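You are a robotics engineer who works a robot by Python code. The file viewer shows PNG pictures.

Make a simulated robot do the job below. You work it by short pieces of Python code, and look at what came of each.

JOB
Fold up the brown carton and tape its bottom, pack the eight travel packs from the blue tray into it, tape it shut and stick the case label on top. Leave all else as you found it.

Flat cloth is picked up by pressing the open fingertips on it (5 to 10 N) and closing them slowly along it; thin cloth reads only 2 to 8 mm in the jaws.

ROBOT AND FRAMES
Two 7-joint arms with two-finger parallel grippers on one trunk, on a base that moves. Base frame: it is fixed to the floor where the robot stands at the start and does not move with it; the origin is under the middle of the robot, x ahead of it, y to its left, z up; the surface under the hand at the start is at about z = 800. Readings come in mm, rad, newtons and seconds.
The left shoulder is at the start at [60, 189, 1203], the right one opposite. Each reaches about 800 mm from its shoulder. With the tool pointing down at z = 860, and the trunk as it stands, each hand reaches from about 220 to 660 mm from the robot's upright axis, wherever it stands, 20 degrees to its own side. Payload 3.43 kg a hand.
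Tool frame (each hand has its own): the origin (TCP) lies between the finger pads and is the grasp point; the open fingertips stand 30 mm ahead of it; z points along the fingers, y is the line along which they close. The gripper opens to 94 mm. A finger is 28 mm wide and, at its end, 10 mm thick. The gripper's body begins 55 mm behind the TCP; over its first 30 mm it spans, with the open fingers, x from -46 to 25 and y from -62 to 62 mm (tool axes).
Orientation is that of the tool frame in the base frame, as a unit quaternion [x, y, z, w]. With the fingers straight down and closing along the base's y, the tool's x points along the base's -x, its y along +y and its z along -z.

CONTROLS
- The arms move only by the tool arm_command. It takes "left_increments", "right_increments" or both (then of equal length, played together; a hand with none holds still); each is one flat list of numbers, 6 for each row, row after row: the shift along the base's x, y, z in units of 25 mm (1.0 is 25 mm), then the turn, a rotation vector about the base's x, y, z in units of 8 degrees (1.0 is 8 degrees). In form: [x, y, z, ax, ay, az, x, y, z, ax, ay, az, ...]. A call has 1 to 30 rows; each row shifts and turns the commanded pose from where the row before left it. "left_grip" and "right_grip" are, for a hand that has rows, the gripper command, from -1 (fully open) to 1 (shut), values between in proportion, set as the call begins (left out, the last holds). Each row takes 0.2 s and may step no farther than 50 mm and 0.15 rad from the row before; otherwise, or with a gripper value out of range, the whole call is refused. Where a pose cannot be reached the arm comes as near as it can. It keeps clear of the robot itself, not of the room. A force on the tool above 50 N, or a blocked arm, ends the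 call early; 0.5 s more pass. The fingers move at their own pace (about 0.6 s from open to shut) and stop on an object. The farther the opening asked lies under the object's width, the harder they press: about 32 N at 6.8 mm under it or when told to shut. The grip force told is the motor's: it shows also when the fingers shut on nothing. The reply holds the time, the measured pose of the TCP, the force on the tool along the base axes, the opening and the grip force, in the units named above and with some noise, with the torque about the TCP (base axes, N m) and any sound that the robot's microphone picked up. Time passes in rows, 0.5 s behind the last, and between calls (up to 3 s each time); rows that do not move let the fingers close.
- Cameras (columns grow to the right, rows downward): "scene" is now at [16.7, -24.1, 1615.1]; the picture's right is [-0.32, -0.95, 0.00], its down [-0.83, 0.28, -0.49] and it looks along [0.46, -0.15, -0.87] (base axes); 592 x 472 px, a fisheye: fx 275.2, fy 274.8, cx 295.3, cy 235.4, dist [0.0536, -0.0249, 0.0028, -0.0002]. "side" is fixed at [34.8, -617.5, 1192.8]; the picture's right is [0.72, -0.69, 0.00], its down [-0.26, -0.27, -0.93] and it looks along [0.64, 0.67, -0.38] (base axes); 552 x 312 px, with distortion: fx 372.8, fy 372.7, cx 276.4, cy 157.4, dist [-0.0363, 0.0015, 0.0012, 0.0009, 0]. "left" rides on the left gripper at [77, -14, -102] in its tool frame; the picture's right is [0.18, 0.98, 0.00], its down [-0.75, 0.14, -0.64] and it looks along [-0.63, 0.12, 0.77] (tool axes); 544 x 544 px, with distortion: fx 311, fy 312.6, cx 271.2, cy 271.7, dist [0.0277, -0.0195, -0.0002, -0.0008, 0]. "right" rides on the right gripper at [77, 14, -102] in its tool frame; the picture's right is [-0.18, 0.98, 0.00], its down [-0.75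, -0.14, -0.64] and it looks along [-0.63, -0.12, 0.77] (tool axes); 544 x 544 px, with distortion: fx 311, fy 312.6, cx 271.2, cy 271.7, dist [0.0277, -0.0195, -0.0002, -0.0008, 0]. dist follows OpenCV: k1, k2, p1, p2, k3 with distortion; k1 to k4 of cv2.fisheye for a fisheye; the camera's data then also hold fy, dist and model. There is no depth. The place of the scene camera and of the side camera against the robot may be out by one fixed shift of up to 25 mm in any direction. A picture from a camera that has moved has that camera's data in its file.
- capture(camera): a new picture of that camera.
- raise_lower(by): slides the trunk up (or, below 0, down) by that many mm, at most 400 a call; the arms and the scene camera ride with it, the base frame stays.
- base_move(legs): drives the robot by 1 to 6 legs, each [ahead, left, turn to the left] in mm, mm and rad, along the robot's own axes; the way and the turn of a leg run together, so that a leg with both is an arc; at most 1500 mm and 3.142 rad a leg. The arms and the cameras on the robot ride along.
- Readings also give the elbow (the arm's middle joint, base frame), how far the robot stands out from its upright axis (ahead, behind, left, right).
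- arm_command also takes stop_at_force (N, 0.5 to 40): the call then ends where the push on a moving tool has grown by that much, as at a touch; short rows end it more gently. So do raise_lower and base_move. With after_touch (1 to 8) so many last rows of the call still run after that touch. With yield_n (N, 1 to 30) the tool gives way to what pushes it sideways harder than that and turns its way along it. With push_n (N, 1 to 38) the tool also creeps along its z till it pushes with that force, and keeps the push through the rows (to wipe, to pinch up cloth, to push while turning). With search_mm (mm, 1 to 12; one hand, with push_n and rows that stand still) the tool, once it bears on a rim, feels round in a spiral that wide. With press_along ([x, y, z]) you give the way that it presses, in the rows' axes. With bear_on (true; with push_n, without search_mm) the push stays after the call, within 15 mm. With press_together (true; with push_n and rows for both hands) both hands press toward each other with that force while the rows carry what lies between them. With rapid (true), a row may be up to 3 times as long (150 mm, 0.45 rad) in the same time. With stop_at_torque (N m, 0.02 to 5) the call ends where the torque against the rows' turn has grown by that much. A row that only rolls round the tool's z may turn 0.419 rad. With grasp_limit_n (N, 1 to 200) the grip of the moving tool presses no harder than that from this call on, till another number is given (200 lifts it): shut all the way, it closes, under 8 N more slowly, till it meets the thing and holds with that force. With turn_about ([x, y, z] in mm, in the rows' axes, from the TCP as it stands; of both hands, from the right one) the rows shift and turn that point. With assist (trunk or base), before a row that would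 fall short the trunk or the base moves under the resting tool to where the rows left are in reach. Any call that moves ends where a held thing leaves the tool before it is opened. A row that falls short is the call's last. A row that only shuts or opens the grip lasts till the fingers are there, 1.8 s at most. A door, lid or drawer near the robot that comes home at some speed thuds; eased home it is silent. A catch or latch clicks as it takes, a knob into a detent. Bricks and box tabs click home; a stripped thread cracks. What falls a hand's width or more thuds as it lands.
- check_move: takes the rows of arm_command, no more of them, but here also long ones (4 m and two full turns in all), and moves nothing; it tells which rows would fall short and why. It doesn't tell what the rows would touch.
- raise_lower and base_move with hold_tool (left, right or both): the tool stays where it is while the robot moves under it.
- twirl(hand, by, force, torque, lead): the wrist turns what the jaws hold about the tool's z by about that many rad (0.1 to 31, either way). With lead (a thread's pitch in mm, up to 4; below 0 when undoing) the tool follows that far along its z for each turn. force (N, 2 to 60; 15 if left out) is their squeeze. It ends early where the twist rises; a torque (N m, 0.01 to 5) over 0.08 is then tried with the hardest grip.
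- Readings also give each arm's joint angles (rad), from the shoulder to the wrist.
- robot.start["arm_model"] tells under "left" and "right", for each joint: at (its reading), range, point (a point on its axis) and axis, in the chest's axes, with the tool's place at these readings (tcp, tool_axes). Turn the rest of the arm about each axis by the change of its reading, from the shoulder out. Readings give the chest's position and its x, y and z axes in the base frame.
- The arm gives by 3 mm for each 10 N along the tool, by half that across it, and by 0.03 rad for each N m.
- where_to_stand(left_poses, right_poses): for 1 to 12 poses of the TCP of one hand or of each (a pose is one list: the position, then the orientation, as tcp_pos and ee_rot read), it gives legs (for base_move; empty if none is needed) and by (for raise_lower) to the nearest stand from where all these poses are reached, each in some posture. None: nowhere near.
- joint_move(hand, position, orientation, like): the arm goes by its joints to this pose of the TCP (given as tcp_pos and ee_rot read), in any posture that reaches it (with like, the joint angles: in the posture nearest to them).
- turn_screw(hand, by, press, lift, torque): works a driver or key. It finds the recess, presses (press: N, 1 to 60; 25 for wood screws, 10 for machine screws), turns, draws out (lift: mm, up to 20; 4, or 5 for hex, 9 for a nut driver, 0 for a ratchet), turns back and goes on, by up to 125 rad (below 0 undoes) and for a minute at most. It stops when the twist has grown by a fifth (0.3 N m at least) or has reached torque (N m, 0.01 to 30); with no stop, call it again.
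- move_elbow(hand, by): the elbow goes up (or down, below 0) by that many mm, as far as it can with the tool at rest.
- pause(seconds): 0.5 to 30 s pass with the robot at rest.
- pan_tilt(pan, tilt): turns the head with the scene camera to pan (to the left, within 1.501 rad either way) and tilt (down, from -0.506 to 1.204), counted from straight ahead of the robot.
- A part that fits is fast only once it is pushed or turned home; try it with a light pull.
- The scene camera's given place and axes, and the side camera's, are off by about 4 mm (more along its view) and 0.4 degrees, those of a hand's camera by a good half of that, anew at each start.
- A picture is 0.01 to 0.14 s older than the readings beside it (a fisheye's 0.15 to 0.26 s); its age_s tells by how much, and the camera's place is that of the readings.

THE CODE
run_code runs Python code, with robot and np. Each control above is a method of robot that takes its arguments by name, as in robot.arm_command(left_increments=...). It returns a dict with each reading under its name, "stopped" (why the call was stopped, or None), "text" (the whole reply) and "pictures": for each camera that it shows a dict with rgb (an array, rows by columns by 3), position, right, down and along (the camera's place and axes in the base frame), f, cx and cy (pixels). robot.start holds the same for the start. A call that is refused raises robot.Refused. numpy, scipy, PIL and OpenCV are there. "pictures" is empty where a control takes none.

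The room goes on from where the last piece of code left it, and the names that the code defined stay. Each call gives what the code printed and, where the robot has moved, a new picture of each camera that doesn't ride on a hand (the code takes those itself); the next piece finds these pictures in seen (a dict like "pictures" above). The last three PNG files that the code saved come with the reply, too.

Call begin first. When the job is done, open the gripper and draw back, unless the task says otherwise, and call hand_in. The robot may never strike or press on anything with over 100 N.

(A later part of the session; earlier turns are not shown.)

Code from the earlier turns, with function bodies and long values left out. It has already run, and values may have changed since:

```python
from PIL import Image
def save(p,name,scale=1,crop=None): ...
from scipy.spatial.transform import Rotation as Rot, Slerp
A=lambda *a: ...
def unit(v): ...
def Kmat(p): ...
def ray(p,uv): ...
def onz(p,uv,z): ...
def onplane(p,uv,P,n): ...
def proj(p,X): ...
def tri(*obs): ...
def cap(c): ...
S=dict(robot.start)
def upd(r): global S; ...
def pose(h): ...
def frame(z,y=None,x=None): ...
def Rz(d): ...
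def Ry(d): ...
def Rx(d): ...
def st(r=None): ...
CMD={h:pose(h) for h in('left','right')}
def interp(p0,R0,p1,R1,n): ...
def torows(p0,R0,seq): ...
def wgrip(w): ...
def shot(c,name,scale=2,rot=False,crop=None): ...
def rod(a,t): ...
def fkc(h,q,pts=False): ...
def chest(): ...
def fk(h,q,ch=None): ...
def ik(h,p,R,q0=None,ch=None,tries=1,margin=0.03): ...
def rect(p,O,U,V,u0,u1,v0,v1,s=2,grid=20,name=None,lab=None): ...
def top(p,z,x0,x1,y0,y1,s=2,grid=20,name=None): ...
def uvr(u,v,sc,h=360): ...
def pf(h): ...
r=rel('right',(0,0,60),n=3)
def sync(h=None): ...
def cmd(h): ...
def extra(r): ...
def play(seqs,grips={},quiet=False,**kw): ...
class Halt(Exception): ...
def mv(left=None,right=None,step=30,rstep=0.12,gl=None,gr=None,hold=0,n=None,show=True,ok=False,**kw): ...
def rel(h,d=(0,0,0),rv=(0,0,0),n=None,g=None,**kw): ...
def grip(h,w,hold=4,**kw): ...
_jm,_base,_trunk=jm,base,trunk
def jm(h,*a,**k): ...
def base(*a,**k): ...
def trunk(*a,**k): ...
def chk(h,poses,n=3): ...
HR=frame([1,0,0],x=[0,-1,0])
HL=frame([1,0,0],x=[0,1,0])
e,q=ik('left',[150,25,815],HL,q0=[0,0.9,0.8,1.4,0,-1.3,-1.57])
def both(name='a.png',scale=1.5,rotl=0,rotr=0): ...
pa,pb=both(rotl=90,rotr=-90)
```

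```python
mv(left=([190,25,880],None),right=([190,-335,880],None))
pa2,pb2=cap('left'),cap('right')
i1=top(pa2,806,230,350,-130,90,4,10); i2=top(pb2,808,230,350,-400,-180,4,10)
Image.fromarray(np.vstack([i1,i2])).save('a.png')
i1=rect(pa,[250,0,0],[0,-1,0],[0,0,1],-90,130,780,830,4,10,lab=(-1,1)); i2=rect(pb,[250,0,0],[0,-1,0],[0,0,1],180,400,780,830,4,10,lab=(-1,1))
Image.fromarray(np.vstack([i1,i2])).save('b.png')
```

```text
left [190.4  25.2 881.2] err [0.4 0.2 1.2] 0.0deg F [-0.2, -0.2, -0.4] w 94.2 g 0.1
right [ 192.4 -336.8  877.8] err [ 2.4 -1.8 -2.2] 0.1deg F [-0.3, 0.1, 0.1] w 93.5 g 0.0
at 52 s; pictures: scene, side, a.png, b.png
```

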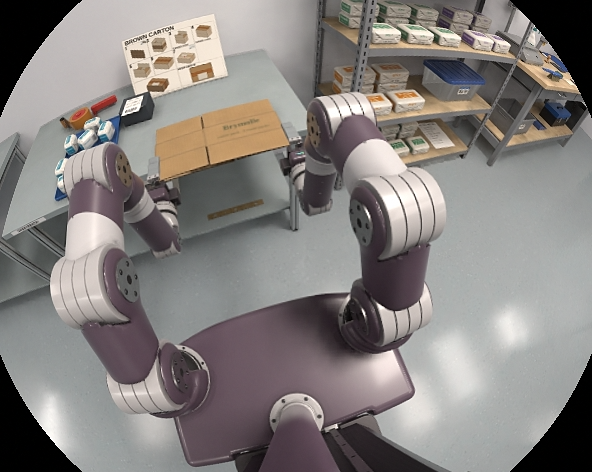

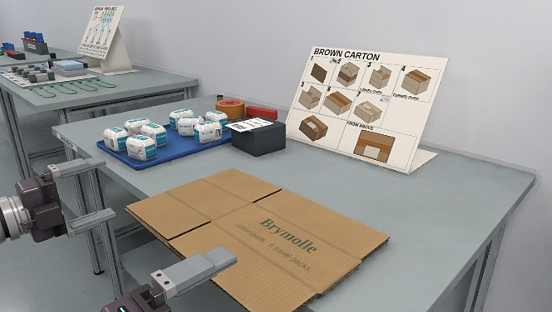

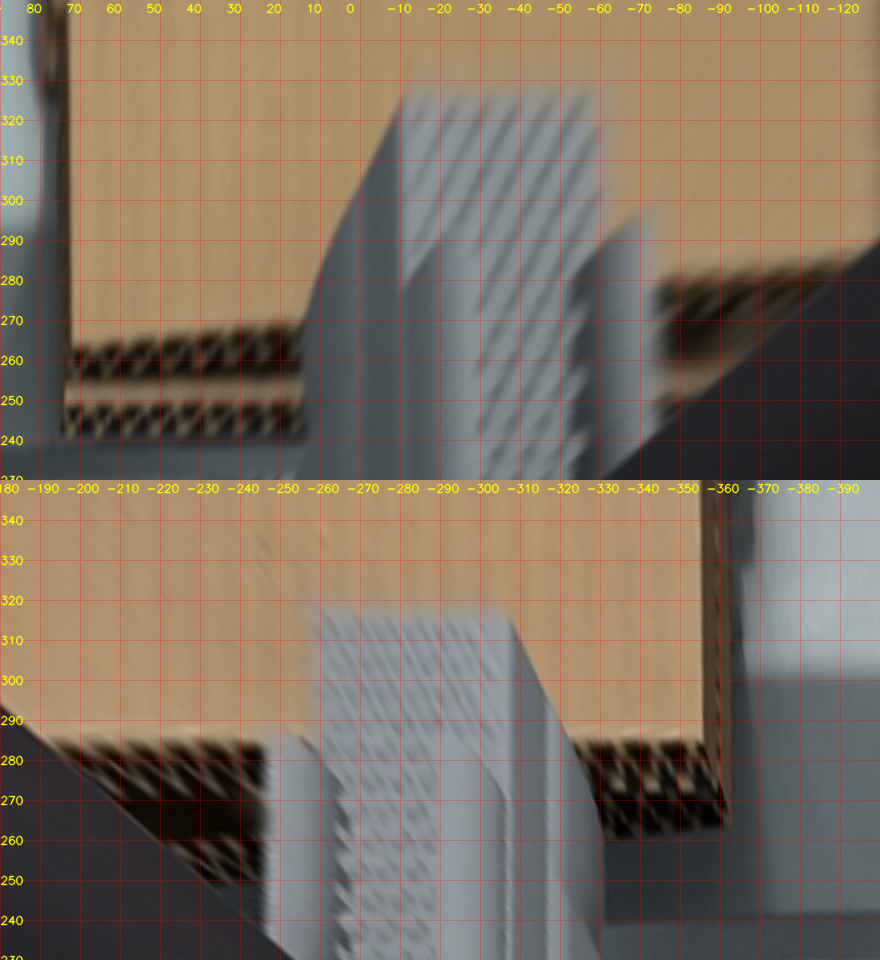

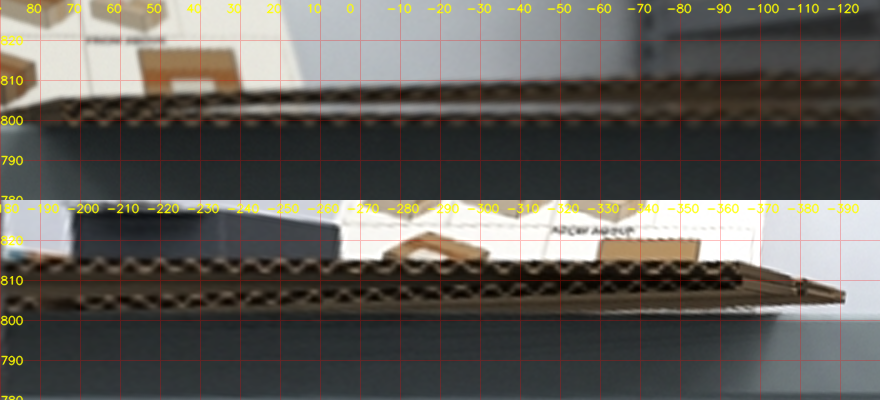

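```python
mv(left=([205,25,796],None),right=([210,-335,811.5],None),gl=wgrip(40),gr=wgrip(40),hold=2)
mv(right=([275,-335,811.5],None),step=15)
rel('right',g=1,hold=5,grasp_limit_n=15)
mv(left=([226,25,796],None),step=10,hold=2)
pa=cap('left')
Image.fromarray(pa['rgb']).rotate(90).crop((130,170,370,370)).resize((1200,1000),Image.LANCZOS).save('a.png'); st()
```

```text
left [205.   23.7 795.4] err [ 0.  -1.3 -0.6] 0.2deg F [-0.1, 0.2, -0.6] w 40.3 g 0.1
right [ 211.8 -334.1  811.3] err [ 1.8  0.9 -0.2] 0.2deg F [-0.4, -0.2, -0.4] w 40.4 g 0.1
right [ 277.2 -333.3  810.8] err [ 2.2  1.7 -0.7] 0.2deg F [0.1, 0.7, -0.5] w 40.4 g 0.1
right [ 275.9 -333.3  811.8] err [0.9 1.7 0.3] 0.1deg F [-0.8, -0.5, 1.2] w 12.0 g 15.1
left [225.6  26.6 797.5] err [-0.4  1.6  1.5] 0.0deg F [-0.2, -0.5, 0.0] w 40.3 g 0.0
left [225.6  26.6 797.5] z [1.0, 0.0, 0.0] y [0.0, -0.0, 1.0] F [-0.2, -0.5, 0.0] T [0.0, 0.02, -0.07] w 40.3 g 0.0
right [ 275.9 -333.2  811.8] z [1.0, 0.0, -0.0] y [-0.0, -0.0, -1.0] F [0.3, 0.7, -0.3] T [-0.18, 0.07, 0.0] w 12.0 g 15.4
t 59.8 stopped None
at 60 s; pictures: scene, side, a.png
```

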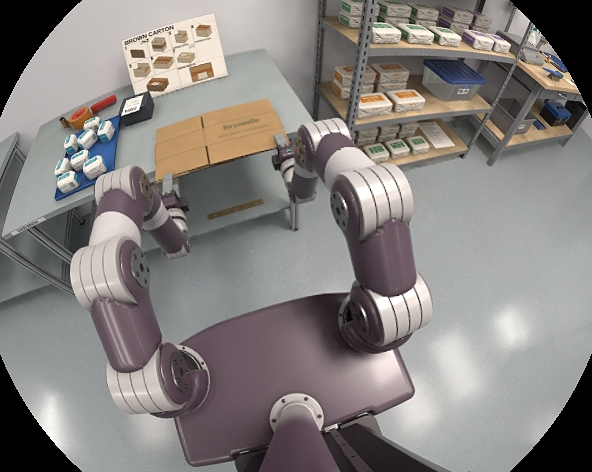

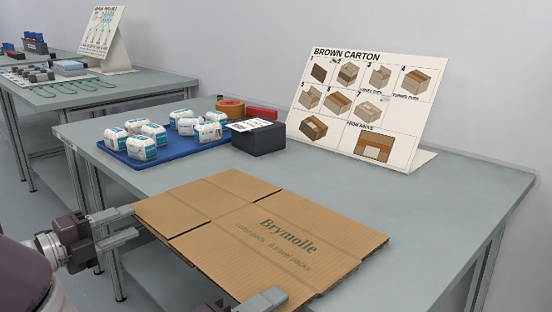

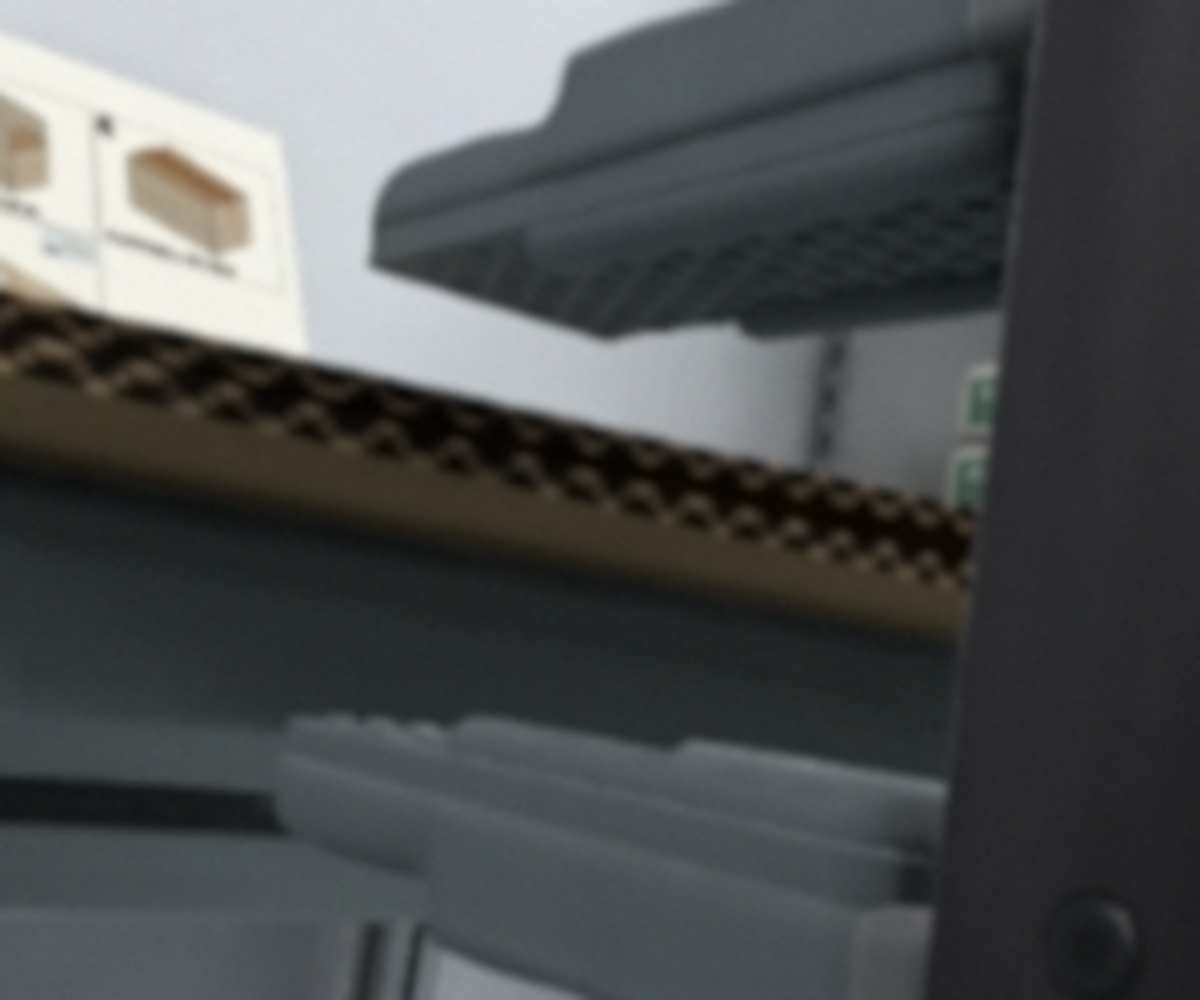

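```python
ims=[]
for x in (226,229,232):
    mv(left=([x,25,796],None),step=10,show=False)
    mv(left=([x,25,776],None),step=4,hold=3)
    pa=cap('left'); ims.append(np.array(Image.fromarray(pa['rgb']).rotate(90).crop((130,170,370,330)).resize((720,480),Image.LANCZOS)))
    if S['left_contact_force'][2]>0.7: break
    if x<232: mv(left=([x,25,796],None),step=10,show=False)
Image.fromarray(np.vstack(ims)).save('a.png')
```

```text
left [226.4  26.1 775.9] err [ 0.4  1.1 -0.1] 0.0deg F [0.5, 1.2, 1.1] w 40.3 g 0.0
at 62 s; pictures: scene, side, a.png
```

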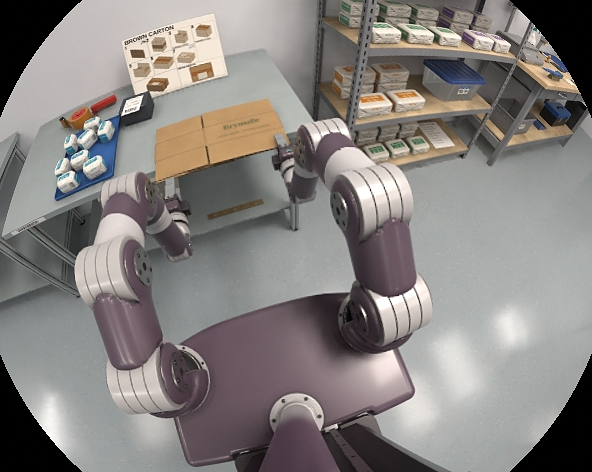

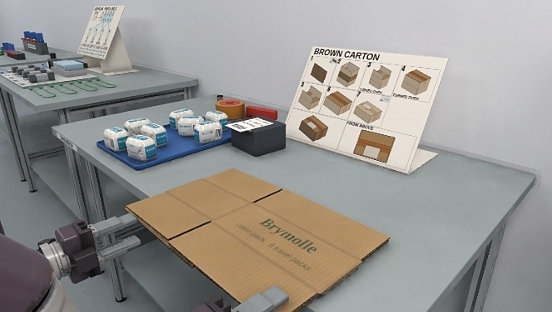

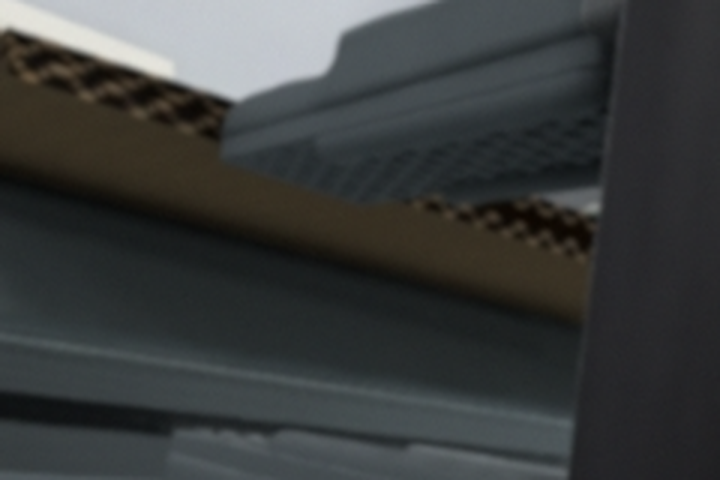

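```python
def probeL(x,z=775):
    mv(left=([226,25,cmd('left')[0][2]],None),step=10,show=False)
    mv(left=([226,25,794],None),step=10,show=False)
    mv(left=([x,25,794],None),step=10,show=False,hold=1)
    mv(left=([x,25,z],None),step=4,hold=4)
    pa=cap('left'); Image.fromarray(pa['rgb']).rotate(90).crop((100,170,370,330)).resize((1080,640),Image.LANCZOS).save('a.png')
probeL(229.5)
```

```text
left [230.5  26.8 777.5] err [1.  1.8 2.5] 0.4deg F [0.8, 0.7, 3.9] w 40.9 g 1.4
at 65 s; pictures: scene, side, a.png
```

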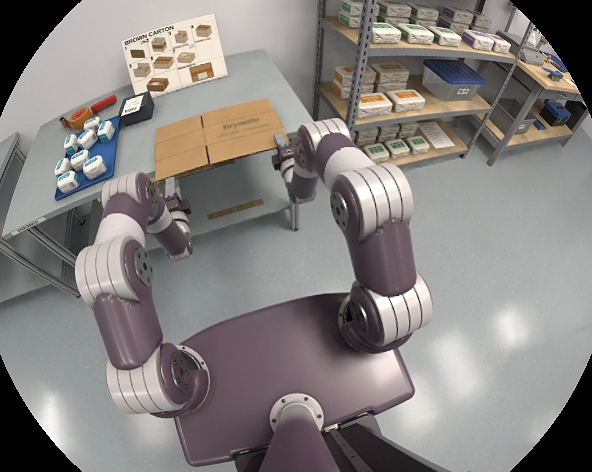

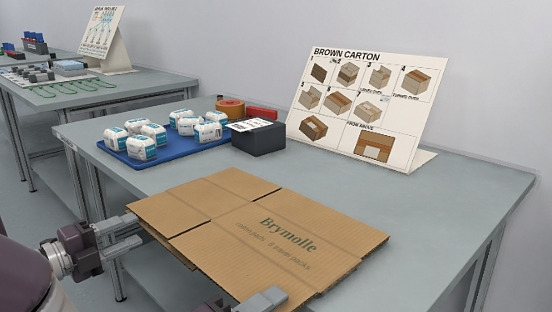

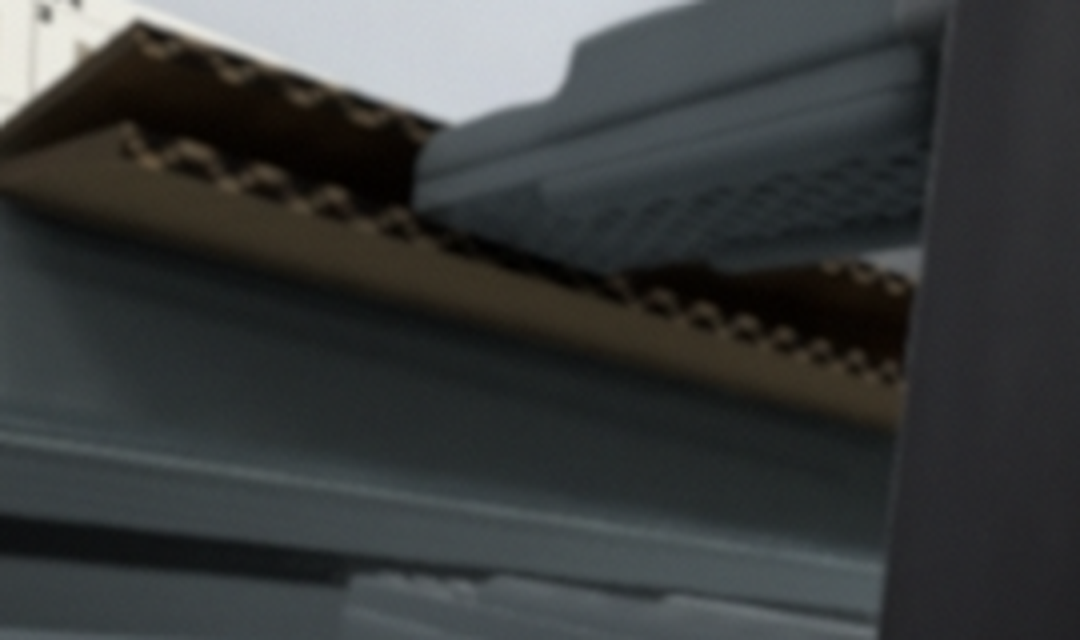

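```python
mv(left=([231,25,773],None),step=2)
mv(left=([240,25,774],None),step=3,hold=3)
mv(left=([250,25,776],None),step=3,hold=3)
st()
pa=cap('left'); Image.fromarray(pa['rgb']).rotate(90).crop((60,150,370,350)).resize((930,600),Image.LANCZOS).save('a.png')
```

```text
left [231.3  25.1 774.7] err [0.3 0.1 1.7] 0.3deg F [-1.8, 1.2, 4.1] w 41.0 g 1.7
left [239.8  26.3 775.4] err [-0.2  1.3  1.4] 0.3deg F [-2.7, 0.5, 2.8] w 40.9 g 1.1
left [251.6  25.9 776.9] err [1.6 0.9 0.9] 0.5deg F [-3.9, 0.9, 4.4] w 40.8 g 2.5
left [251.6  25.9 776.9] z [1.0, 0.0, 0.01] y [-0.01, -0.0, 1.0] F [-3.9, 0.9, 4.4] T [-0.01, -0.16, 0.02] w 40.8 g 2.5
right [ 276.6 -332.6  811.9] z [1.0, -0.01, 0.01] y [0.0, -0.0, -1.0] F [1.0, 0.1, 0.5] T [-0.15, -0.08, -0.23] w 11.9 g 15.5
t 69.0 stopped None
at 69 s; pictures: scene, side, a.png
```

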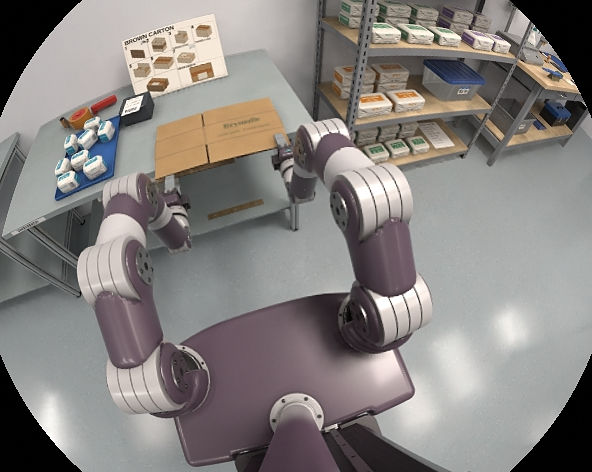

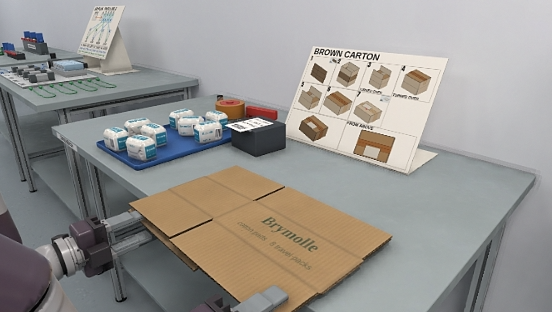

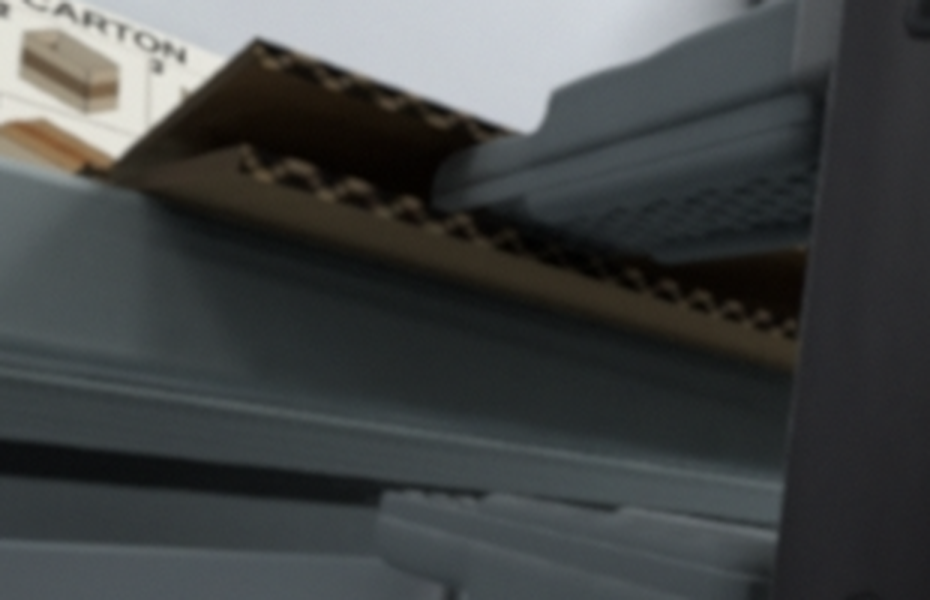

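```python
mv(left=([251,25,786],None),gl=wgrip(26),n=2,hold=1)
mv(left=([252,25,795],None),gl=wgrip(14),n=2,hold=1)
mv(left=([258,25,799],None),gl=wgrip(10),n=3,hold=1)
pa=cap('left'); Image.fromarray(pa['rgb']).rotate(90).crop((60,150,370,350)).resize((930,600),Image.LANCZOS).save('a.png'); st()
```

```text
left [252.8  25.2 786.7] err [1.8 0.2 0.7] 0.2deg F [-1.1, 0.1, 3.2] w 26.5 g 0.9
left [253.4  26.4 795.8] err [1.4 1.4 0.8] 0.2deg F [-0.2, -0.4, 0.1] w 14.2 g 0.0
left [259.7  26.9 799.5] err [1.7 1.9 0.5] 0.2deg F [-0.5, -0.6, -1.0] w 10.2 g 0.0
left [259.7  26.9 799.5] z [1.0, 0.0, -0.0] y [0.0, -0.0, 1.0] F [-0.5, -0.6, -1.0] T [-0.02, 0.01, -0.07] w 10.2 g 0.0
right [ 277.1 -332.4  811.5] z [1.0, -0.01, -0.0] y [-0.0, -0.0, -1.0] F [0.3, 1.8, -0.3] T [-0.11, 0.14, -0.26] w 12.0 g 14.9
t 71.7 stopped None
at 72 s; pictures: scene, side, a.png
```

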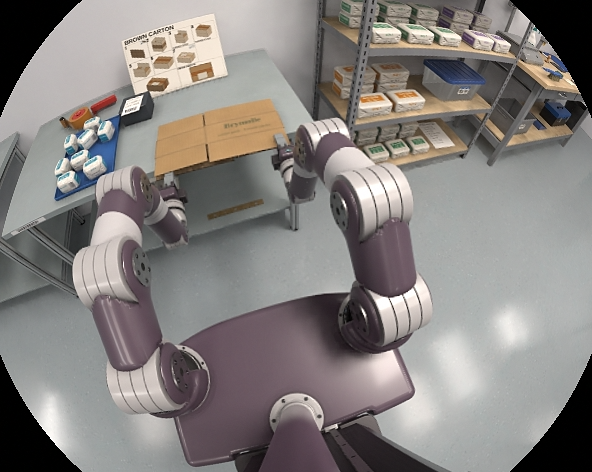

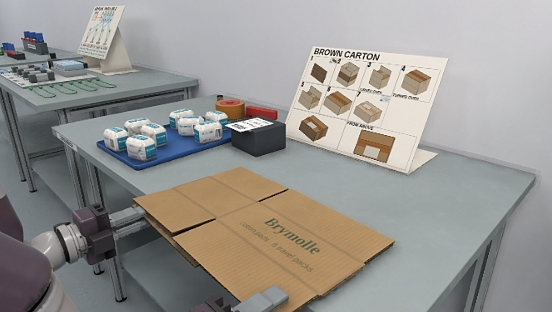

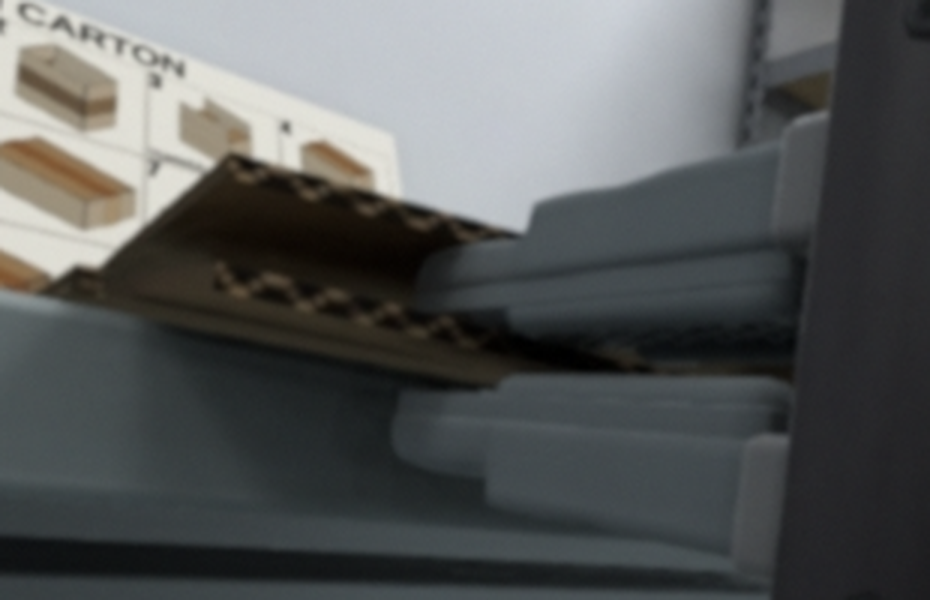

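```python
mv(left=([258,25,802.5],None),gl=1,n=2,hold=4)
grip('right',40)
mv(right=([215,-335,812],None),step=15,hold=1)
pb=cap('right')
mv(right=([205,-320,870],None),step=15,hold=1)
pb2=cap('right'); st()
i1=top(pb2,815,230,330,-400,-160,4,10); i2=rect(pb,[263,0,0],[0,-1,0],[0,0,1],160,400,780,840,4,10,lab=(-1,1))
Image.fromarray(np.vstack([i1,i2])).save('a.png')
```

```text
left [258.3  26.1 803.4] err [0.3 1.1 0.9] 0.2deg F [-0.8, 1.1, -0.2] w 2.4 g 32.5
right [ 276.8 -332.4  811.4] err [ 1.8  2.6 -0.1] 0.3deg F [-0.4, 1.1, 0.7] w 40.4 g 0.0
right [ 216.6 -332.5  809.8] err [ 1.6  2.5 -2.2] 0.3deg F [0.3, -0.3, 0.7] w 40.4 g 0.1
right [ 206.7 -317.3  869.1] err [ 1.7  2.7 -0.9] 0.3deg F [-0.2, 0.0, 0.5] w 40.4 g 0.1
left [258.4  26.  803.3] z [1.0, 0.0, 0.0] y [0.0, -0.0, 1.0] F [0.5, 0.1, -0.8] T [0.06, -0.11, 0.01] w 2.4 g 32.3
right [ 206.7 -317.3  869.1] z [1.0, -0.0, -0.0] y [-0.0, -0.0, -1.0] F [-0.2, 0.0, 0.5] T [0.0, 0.01, -0.03] w 40.4 g 0.1
t 77.6 stopped None
at 78 s; pictures: scene, side, a.png
```

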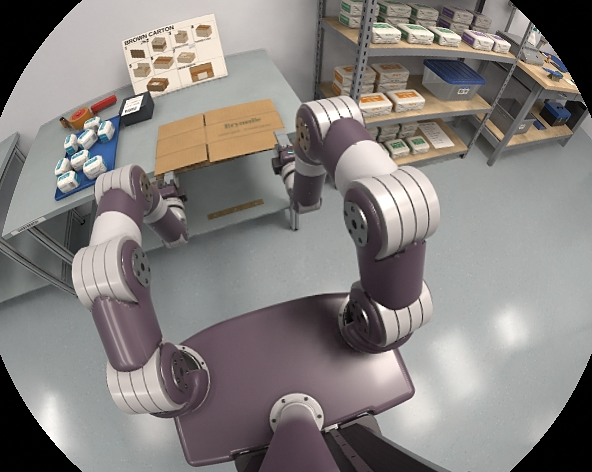

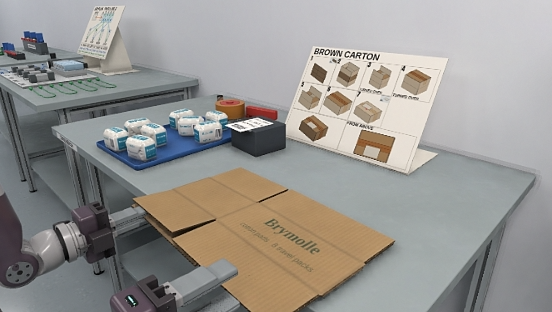

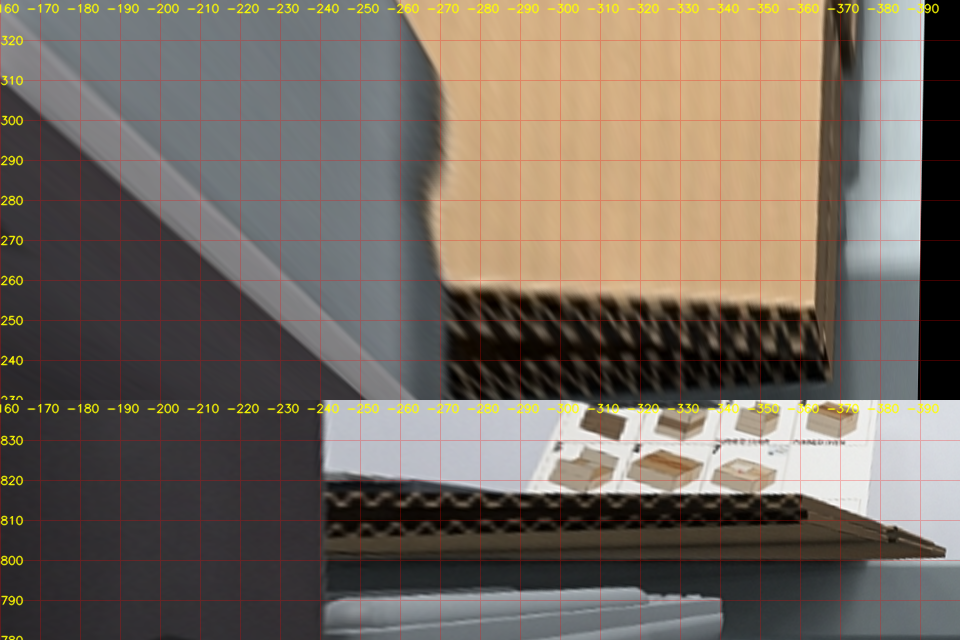

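```python
HR2=Rz(-2.5)*HR
def probeR(x,z=846):
    mv(right=([212,-335,cmd('right')[0][2]],HR2),step=10,show=False)
    mv(right=([212,-335,824],None),step=10,show=False)
    mv(right=([x,-335,824],None),step=10,show=False,hold=1)
    mv(right=([x,-335,z],None),step=4,hold=4)
    pa=cap('right'); Image.fromarray(pa['rgb']).rotate(-90).crop((174,230,474,400)).resize((1200,680),Image.LANCZOS).save('a.png')
probeR(222)
```

```text
right [ 224.  -334.7  846.5] err [2.  0.3 0.5] 0.4deg F [-0.5, 0.3, -0.3] w 40.4 g 0.1
at 83 s; pictures: scene, side, a.png
```

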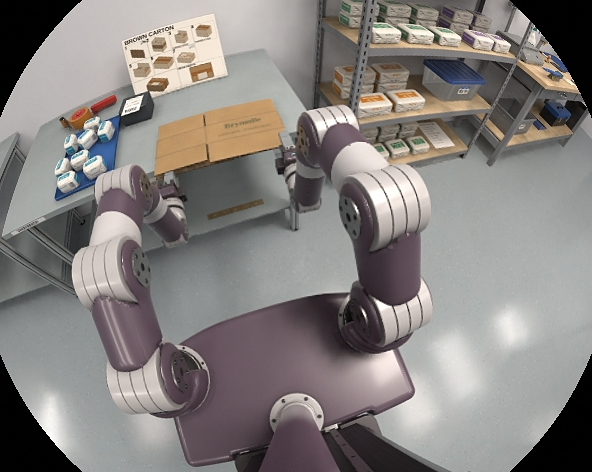

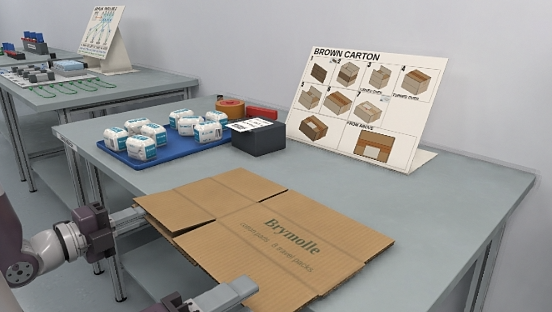

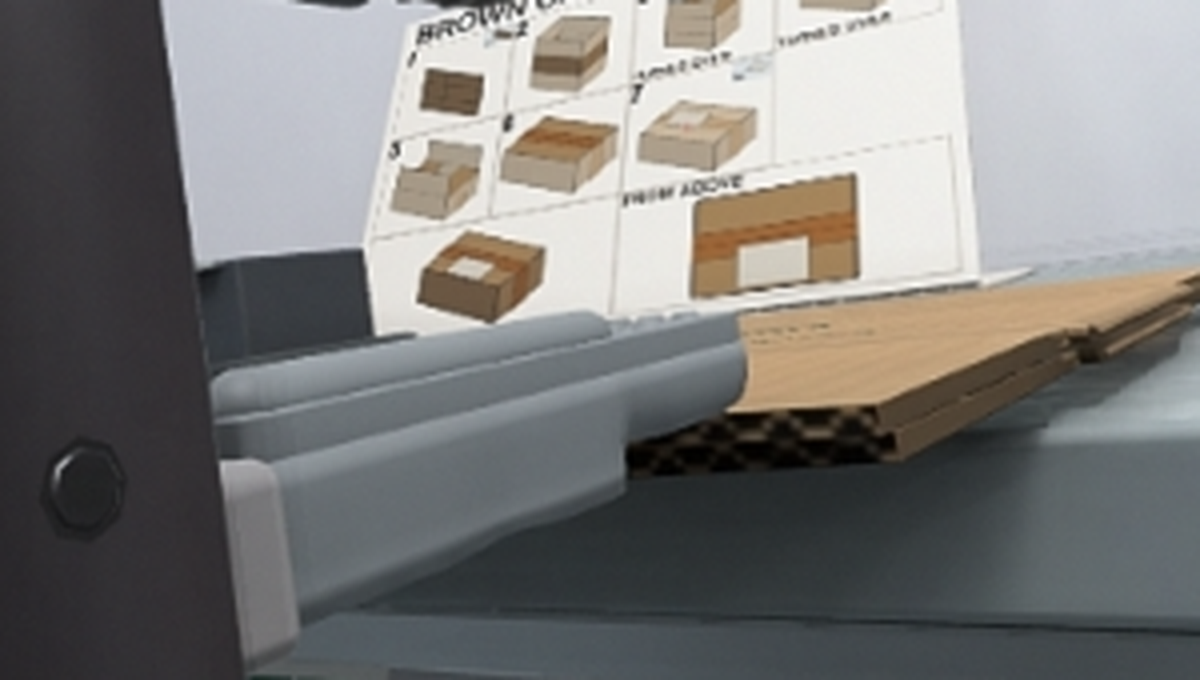

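```python
probeR(224.5)
```

```text
right [ 225.  -332.6  846.1] err [0.5 2.4 0.1] 0.4deg F [-0.1, 0.4, 0.1] w 40.4 g 0.0
at 87 s; pictures: scene, side, a.png
```

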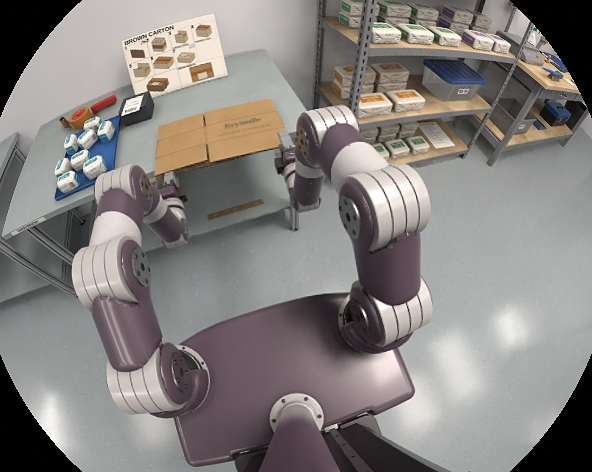

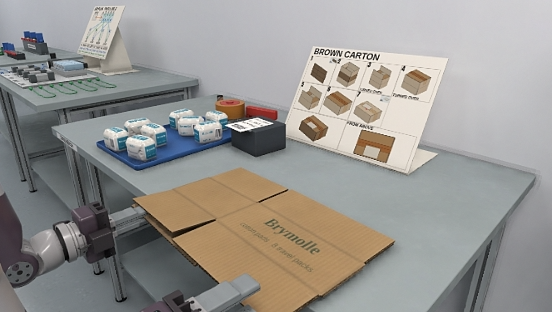

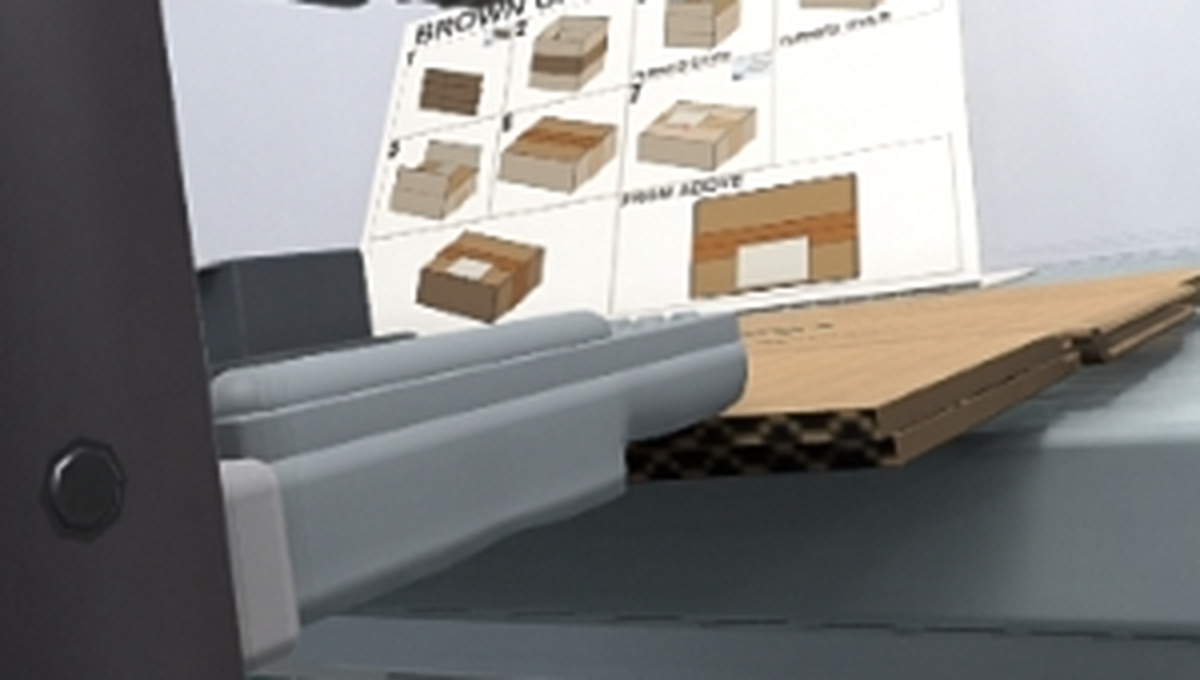

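```python
probeR(227.5)
```

```text
right [ 229.  -333.6  845.7] err [ 1.5  1.4 -0.3] 0.3deg F [-1.4, 0.6, -1.7] w 40.1 g 0.1
at 91 s; pictures: scene, side, a.png
```

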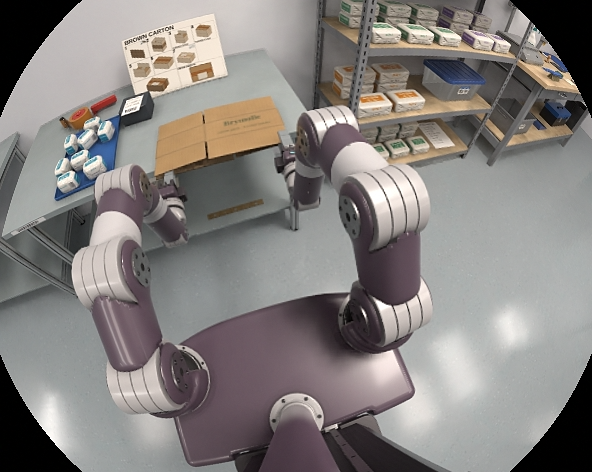

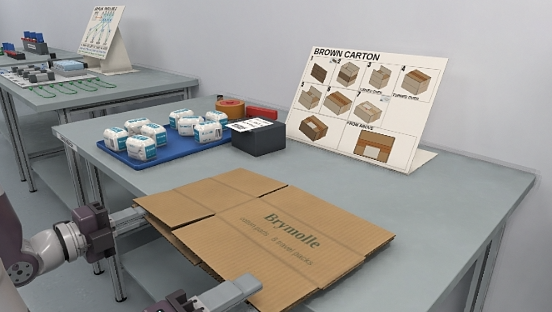

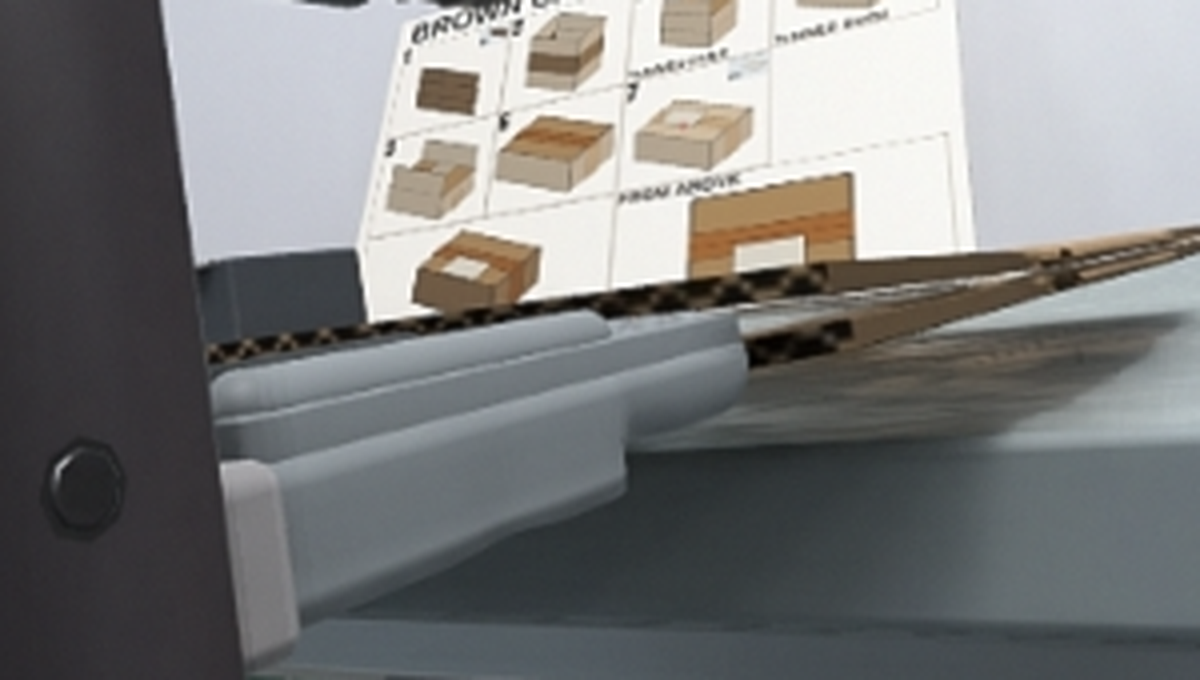

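```python
def rpic(name='a.png'):
    pa=cap('right'); Image.fromarray(pa['rgb']).rotate(-90).crop((174,230,474,430)).resize((900,600),Image.LANCZOS).save(name)
mv(right=([228.5,-332,861],None),step=4,hold=2); rpic('a.png')
mv(right=([229.5,-327,876],None),step=4,hold=3); rpic('b.png'); st()
```

```text
right [ 229.2 -329.9  862.5] err [0.7 2.1 1.5] 0.3deg F [0.1, 0.2, -1.4] w 40.1 g 0.8
right [ 231.  -326.2  877.4] err [1.5 0.8 1.4] 0.2deg F [-0.1, -0.2, -1.7] w 40.2 g 0.1
left [258.5  25.8 803.6] z [1.0, 0.0, -0.0] y [0.0, 0.0, 1.0] F [0.7, 0.0, 1.0] T [-0.2, -0.04, 0.08] w 2.4 g 31.8
right [ 231.  -326.2  877.4] z [1.0, -0.04, 0.0] y [0.0, -0.0, -1.0] F [-0.1, -0.2, -1.7] T [-0.02, 0.02, -0.02] w 40.2 g 0.1
t 94.2 stopped None
at 94 s; pictures: scene, side, a.png, b.png
```

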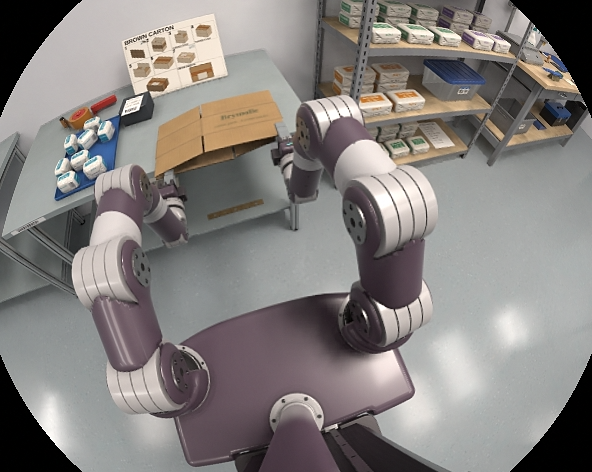

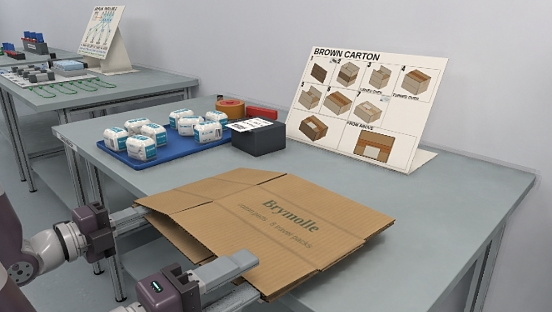

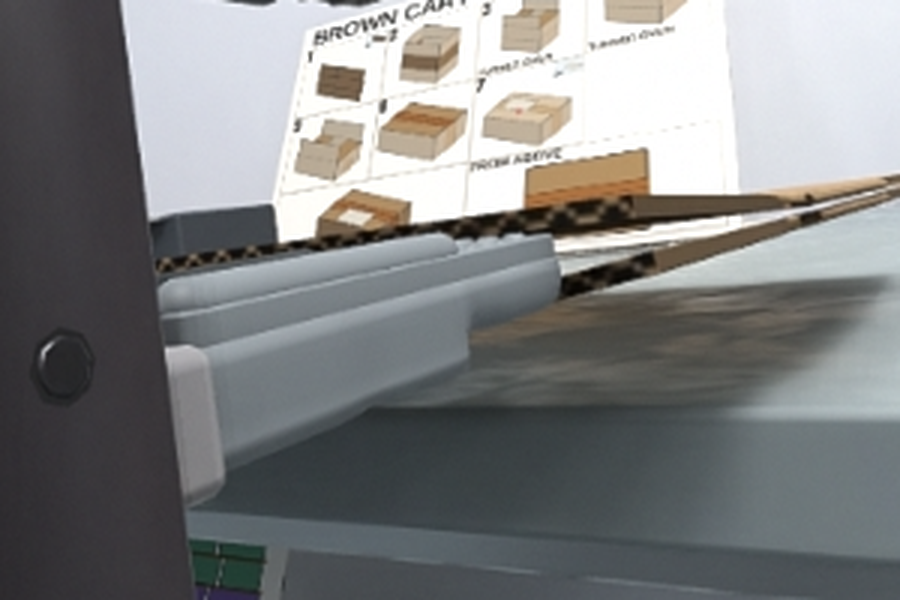

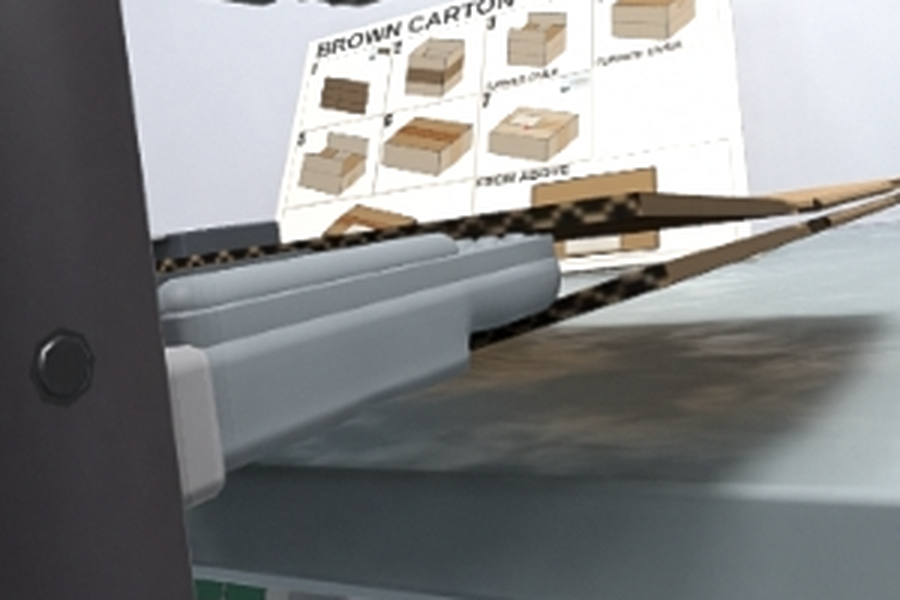

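```python
p0,R0=cmd('right'); seq=[]
seq+=interp(p0,R0,p0+A(2,12,10),R0,3)
p=seq[-1][0]
for k in range(8):
    p=p+A(4,(14 if k%2==0 else -14),0); seq.append((p,R0)); seq.append((p,R0))
play({'right':seq}); rpic('a.png'); st()
```

```text
left [260.2  25.6 803.5] z [1.0, 0.01, 0.0] y [-0.0, 0.01, 1.0] F [1.0, -2.3, 2.1] T [-0.24, -0.21, 0.16] w 2.4 g 31.7
right [ 265.4 -315.3  886.3] z [1.0, -0.04, 0.0] y [0.0, -0.0, -1.0] F [-1.3, 0.9, -0.9] T [0.01, 0.07, 0.02] w 40.3 g 0.8
t 98.2 stopped None
at 98 s; pictures: scene, side, a.png
```

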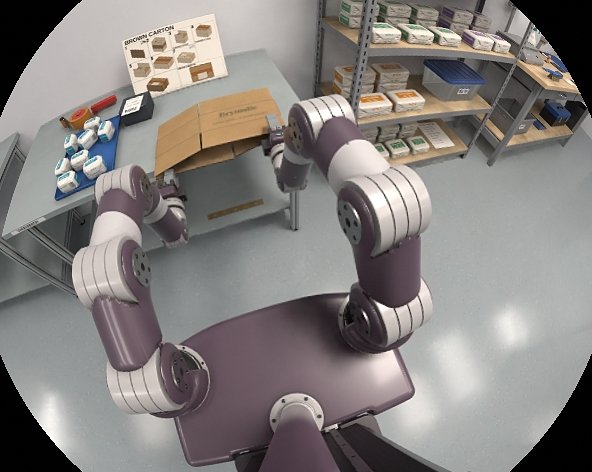

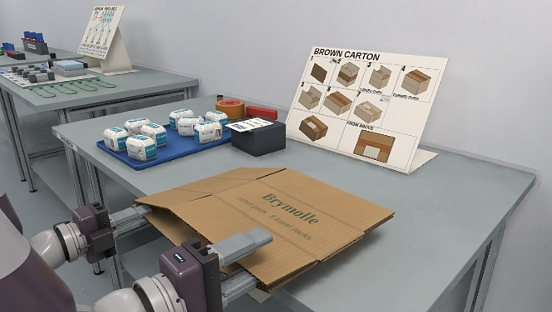

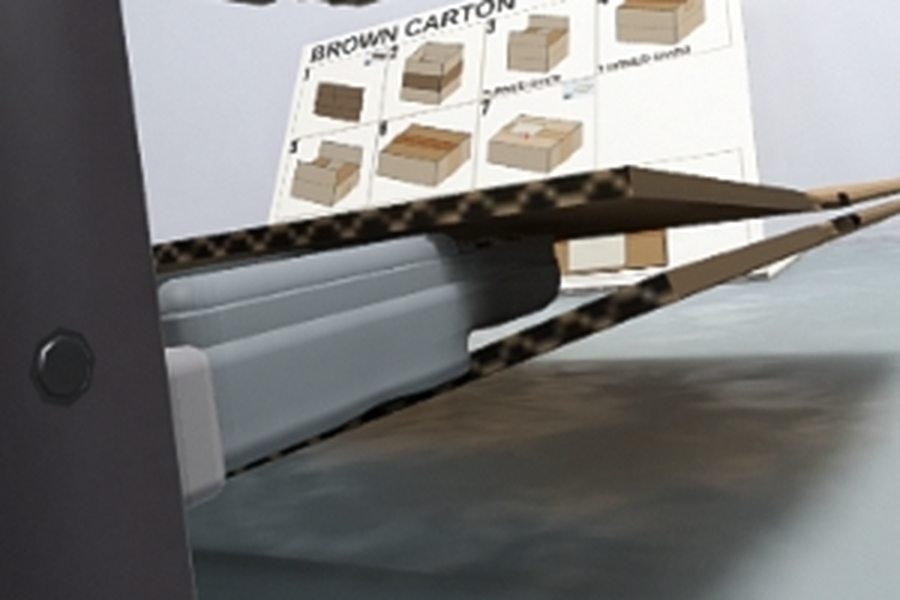

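```python
mv(right=([267,-315,879],None),gr=wgrip(22),n=2,hold=1)
mv(right=([268,-315,873],None),gr=wgrip(10),n=2,hold=1)
mv(right=([268,-315,870],None),gr=1,n=1,hold=5,grasp_limit_n=30)
st()
W=176.
def theta(): return np.degrees(np.arcsin(np.clip((pose('right')[0][2]-pose('left')[0][2])/W,-1,1)))
TH=theta(); print(TH)
def arc_to(th1,dth=6):
    global TH
    while abs(th1-TH)>0.01:
        t1=TH+np.clip(th1-TH,-dth,dth); a,b=np.radians([TH,t1])
        d=A(0,-W*(np.cos(b)-np.cos(a)),W*(np.sin(b)-np.sin(a)))
        F=A(S['right_contact_force']); rad=A(0,-np.cos(a),np.sin(a)); tan=A(0,np.sin(a),np.cos(a))
        Fr=F@rad
        d=d+rad*np.clip(Fr*0.3,-3,3)+A(np.clip(F[0]*0.4,-2,2),0,0)
        rel('right',d,n=2,hold=3,show=False); TH=t1
        F=A(S['right_contact_force']); rad=A(0,-np.cos(b),np.sin(b)); tan=A(0,np.sin(b),np.cos(b))
        print('th %.0f'%TH,pose('right')[0],'Fx %.1f Frad %.1f Ftan %.1f'%(F[0],F@rad,F@tan),'L',S['left_contact_force'],S['left_torque'],S['right_torque'])
arc_to(60)
```

```text
right [ 269.5 -314.1  881.1] err [2.5 0.9 2.1] 0.4deg F [-0.7, 0.8, -2.4] w 22.5 g 0.6
right [ 269.5 -315.2  874.1] err [ 1.5 -0.2  1.1] 0.5deg F [-2.0, -1.7, -1.7] w 9.8 g 0.5
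right [ 269.9 -314.2  871.3] err [1.9 0.8 1.3] 0.2deg F [-1.7, -1.1, -0.1] w 7.2 g 31.7
left [258.5  27.7 802.8] z [1.0, 0.01, 0.0] y [-0.0, -0.0, 1.0] F [2.3, 0.9, 1.4] T [-0.02, -0.11, 0.6] w 2.4 g 32.4
right [ 269.9 -314.2  871.3] z [1.0, -0.05, 0.0] y [-0.0, -0.0, -1.0] F [-1.7, -1.1, -0.1] T [-0.01, 0.05, 0.0] w 7.2 g 31.7
t 101.5 stopped None
22.90501295034872
th 29 [ 268.7 -306.2  887.1] Fx -1.2 Frad 1.2 Ftan -1.7 L [0.9, 1.9, 1.0] [-0.04, -0.11, 0.49] [-0.1, 0.05, -0.24]
th 35 [ 269.5 -298.   903.1] Fx -1.0 Frad 1.3 Ftan -2.4 L [0.3, 1.3, 1.3] [-0.12, -0.05, 0.51] [-0.11, 0.08, -0.21]
th 41 [ 268.8 -285.7  918.2] Fx -1.5 Frad 3.0 Ftan -2.0 L [1.4, 2.6, 0.4] [0.0, -0.01, 0.41] [-0.04, 0.0, -0.16]
th 47 [ 269.5 -272.6  931.9] Fx -1.2 Frad 0.8 Ftan -1.7 L [1.1, 1.8, 0.6] [0.0, 0.04, 0.31] [-0.02, -0.01, -0.1]
th 53 [ 269.1 -258.8  944. ] Fx -1.0 Frad 1.9 Ftan -0.6 L [-0.6, 2.6, -0.2] [0.01, 0.02, 0.42] [0.05, -0.03, -0.28]
th 59 [ 267.6 -243.1  954.3] Fx 0.0 Frad 2.4 Ftan -2.1 L [0.7, 1.8, -0.2] [0.02, 0.09, 0.23] [0.01, -0.01, -0.25]
th 60 [ 268.4 -242.3  957. ] Fx 0.6 Frad -0.9 Ftan -1.9 L [-0.4, 1.7, 0.0] [-0.09, 0.08, 0.34] [-0.09, 0.01, -0.35]
at 109 s; pictures: scene, side
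```

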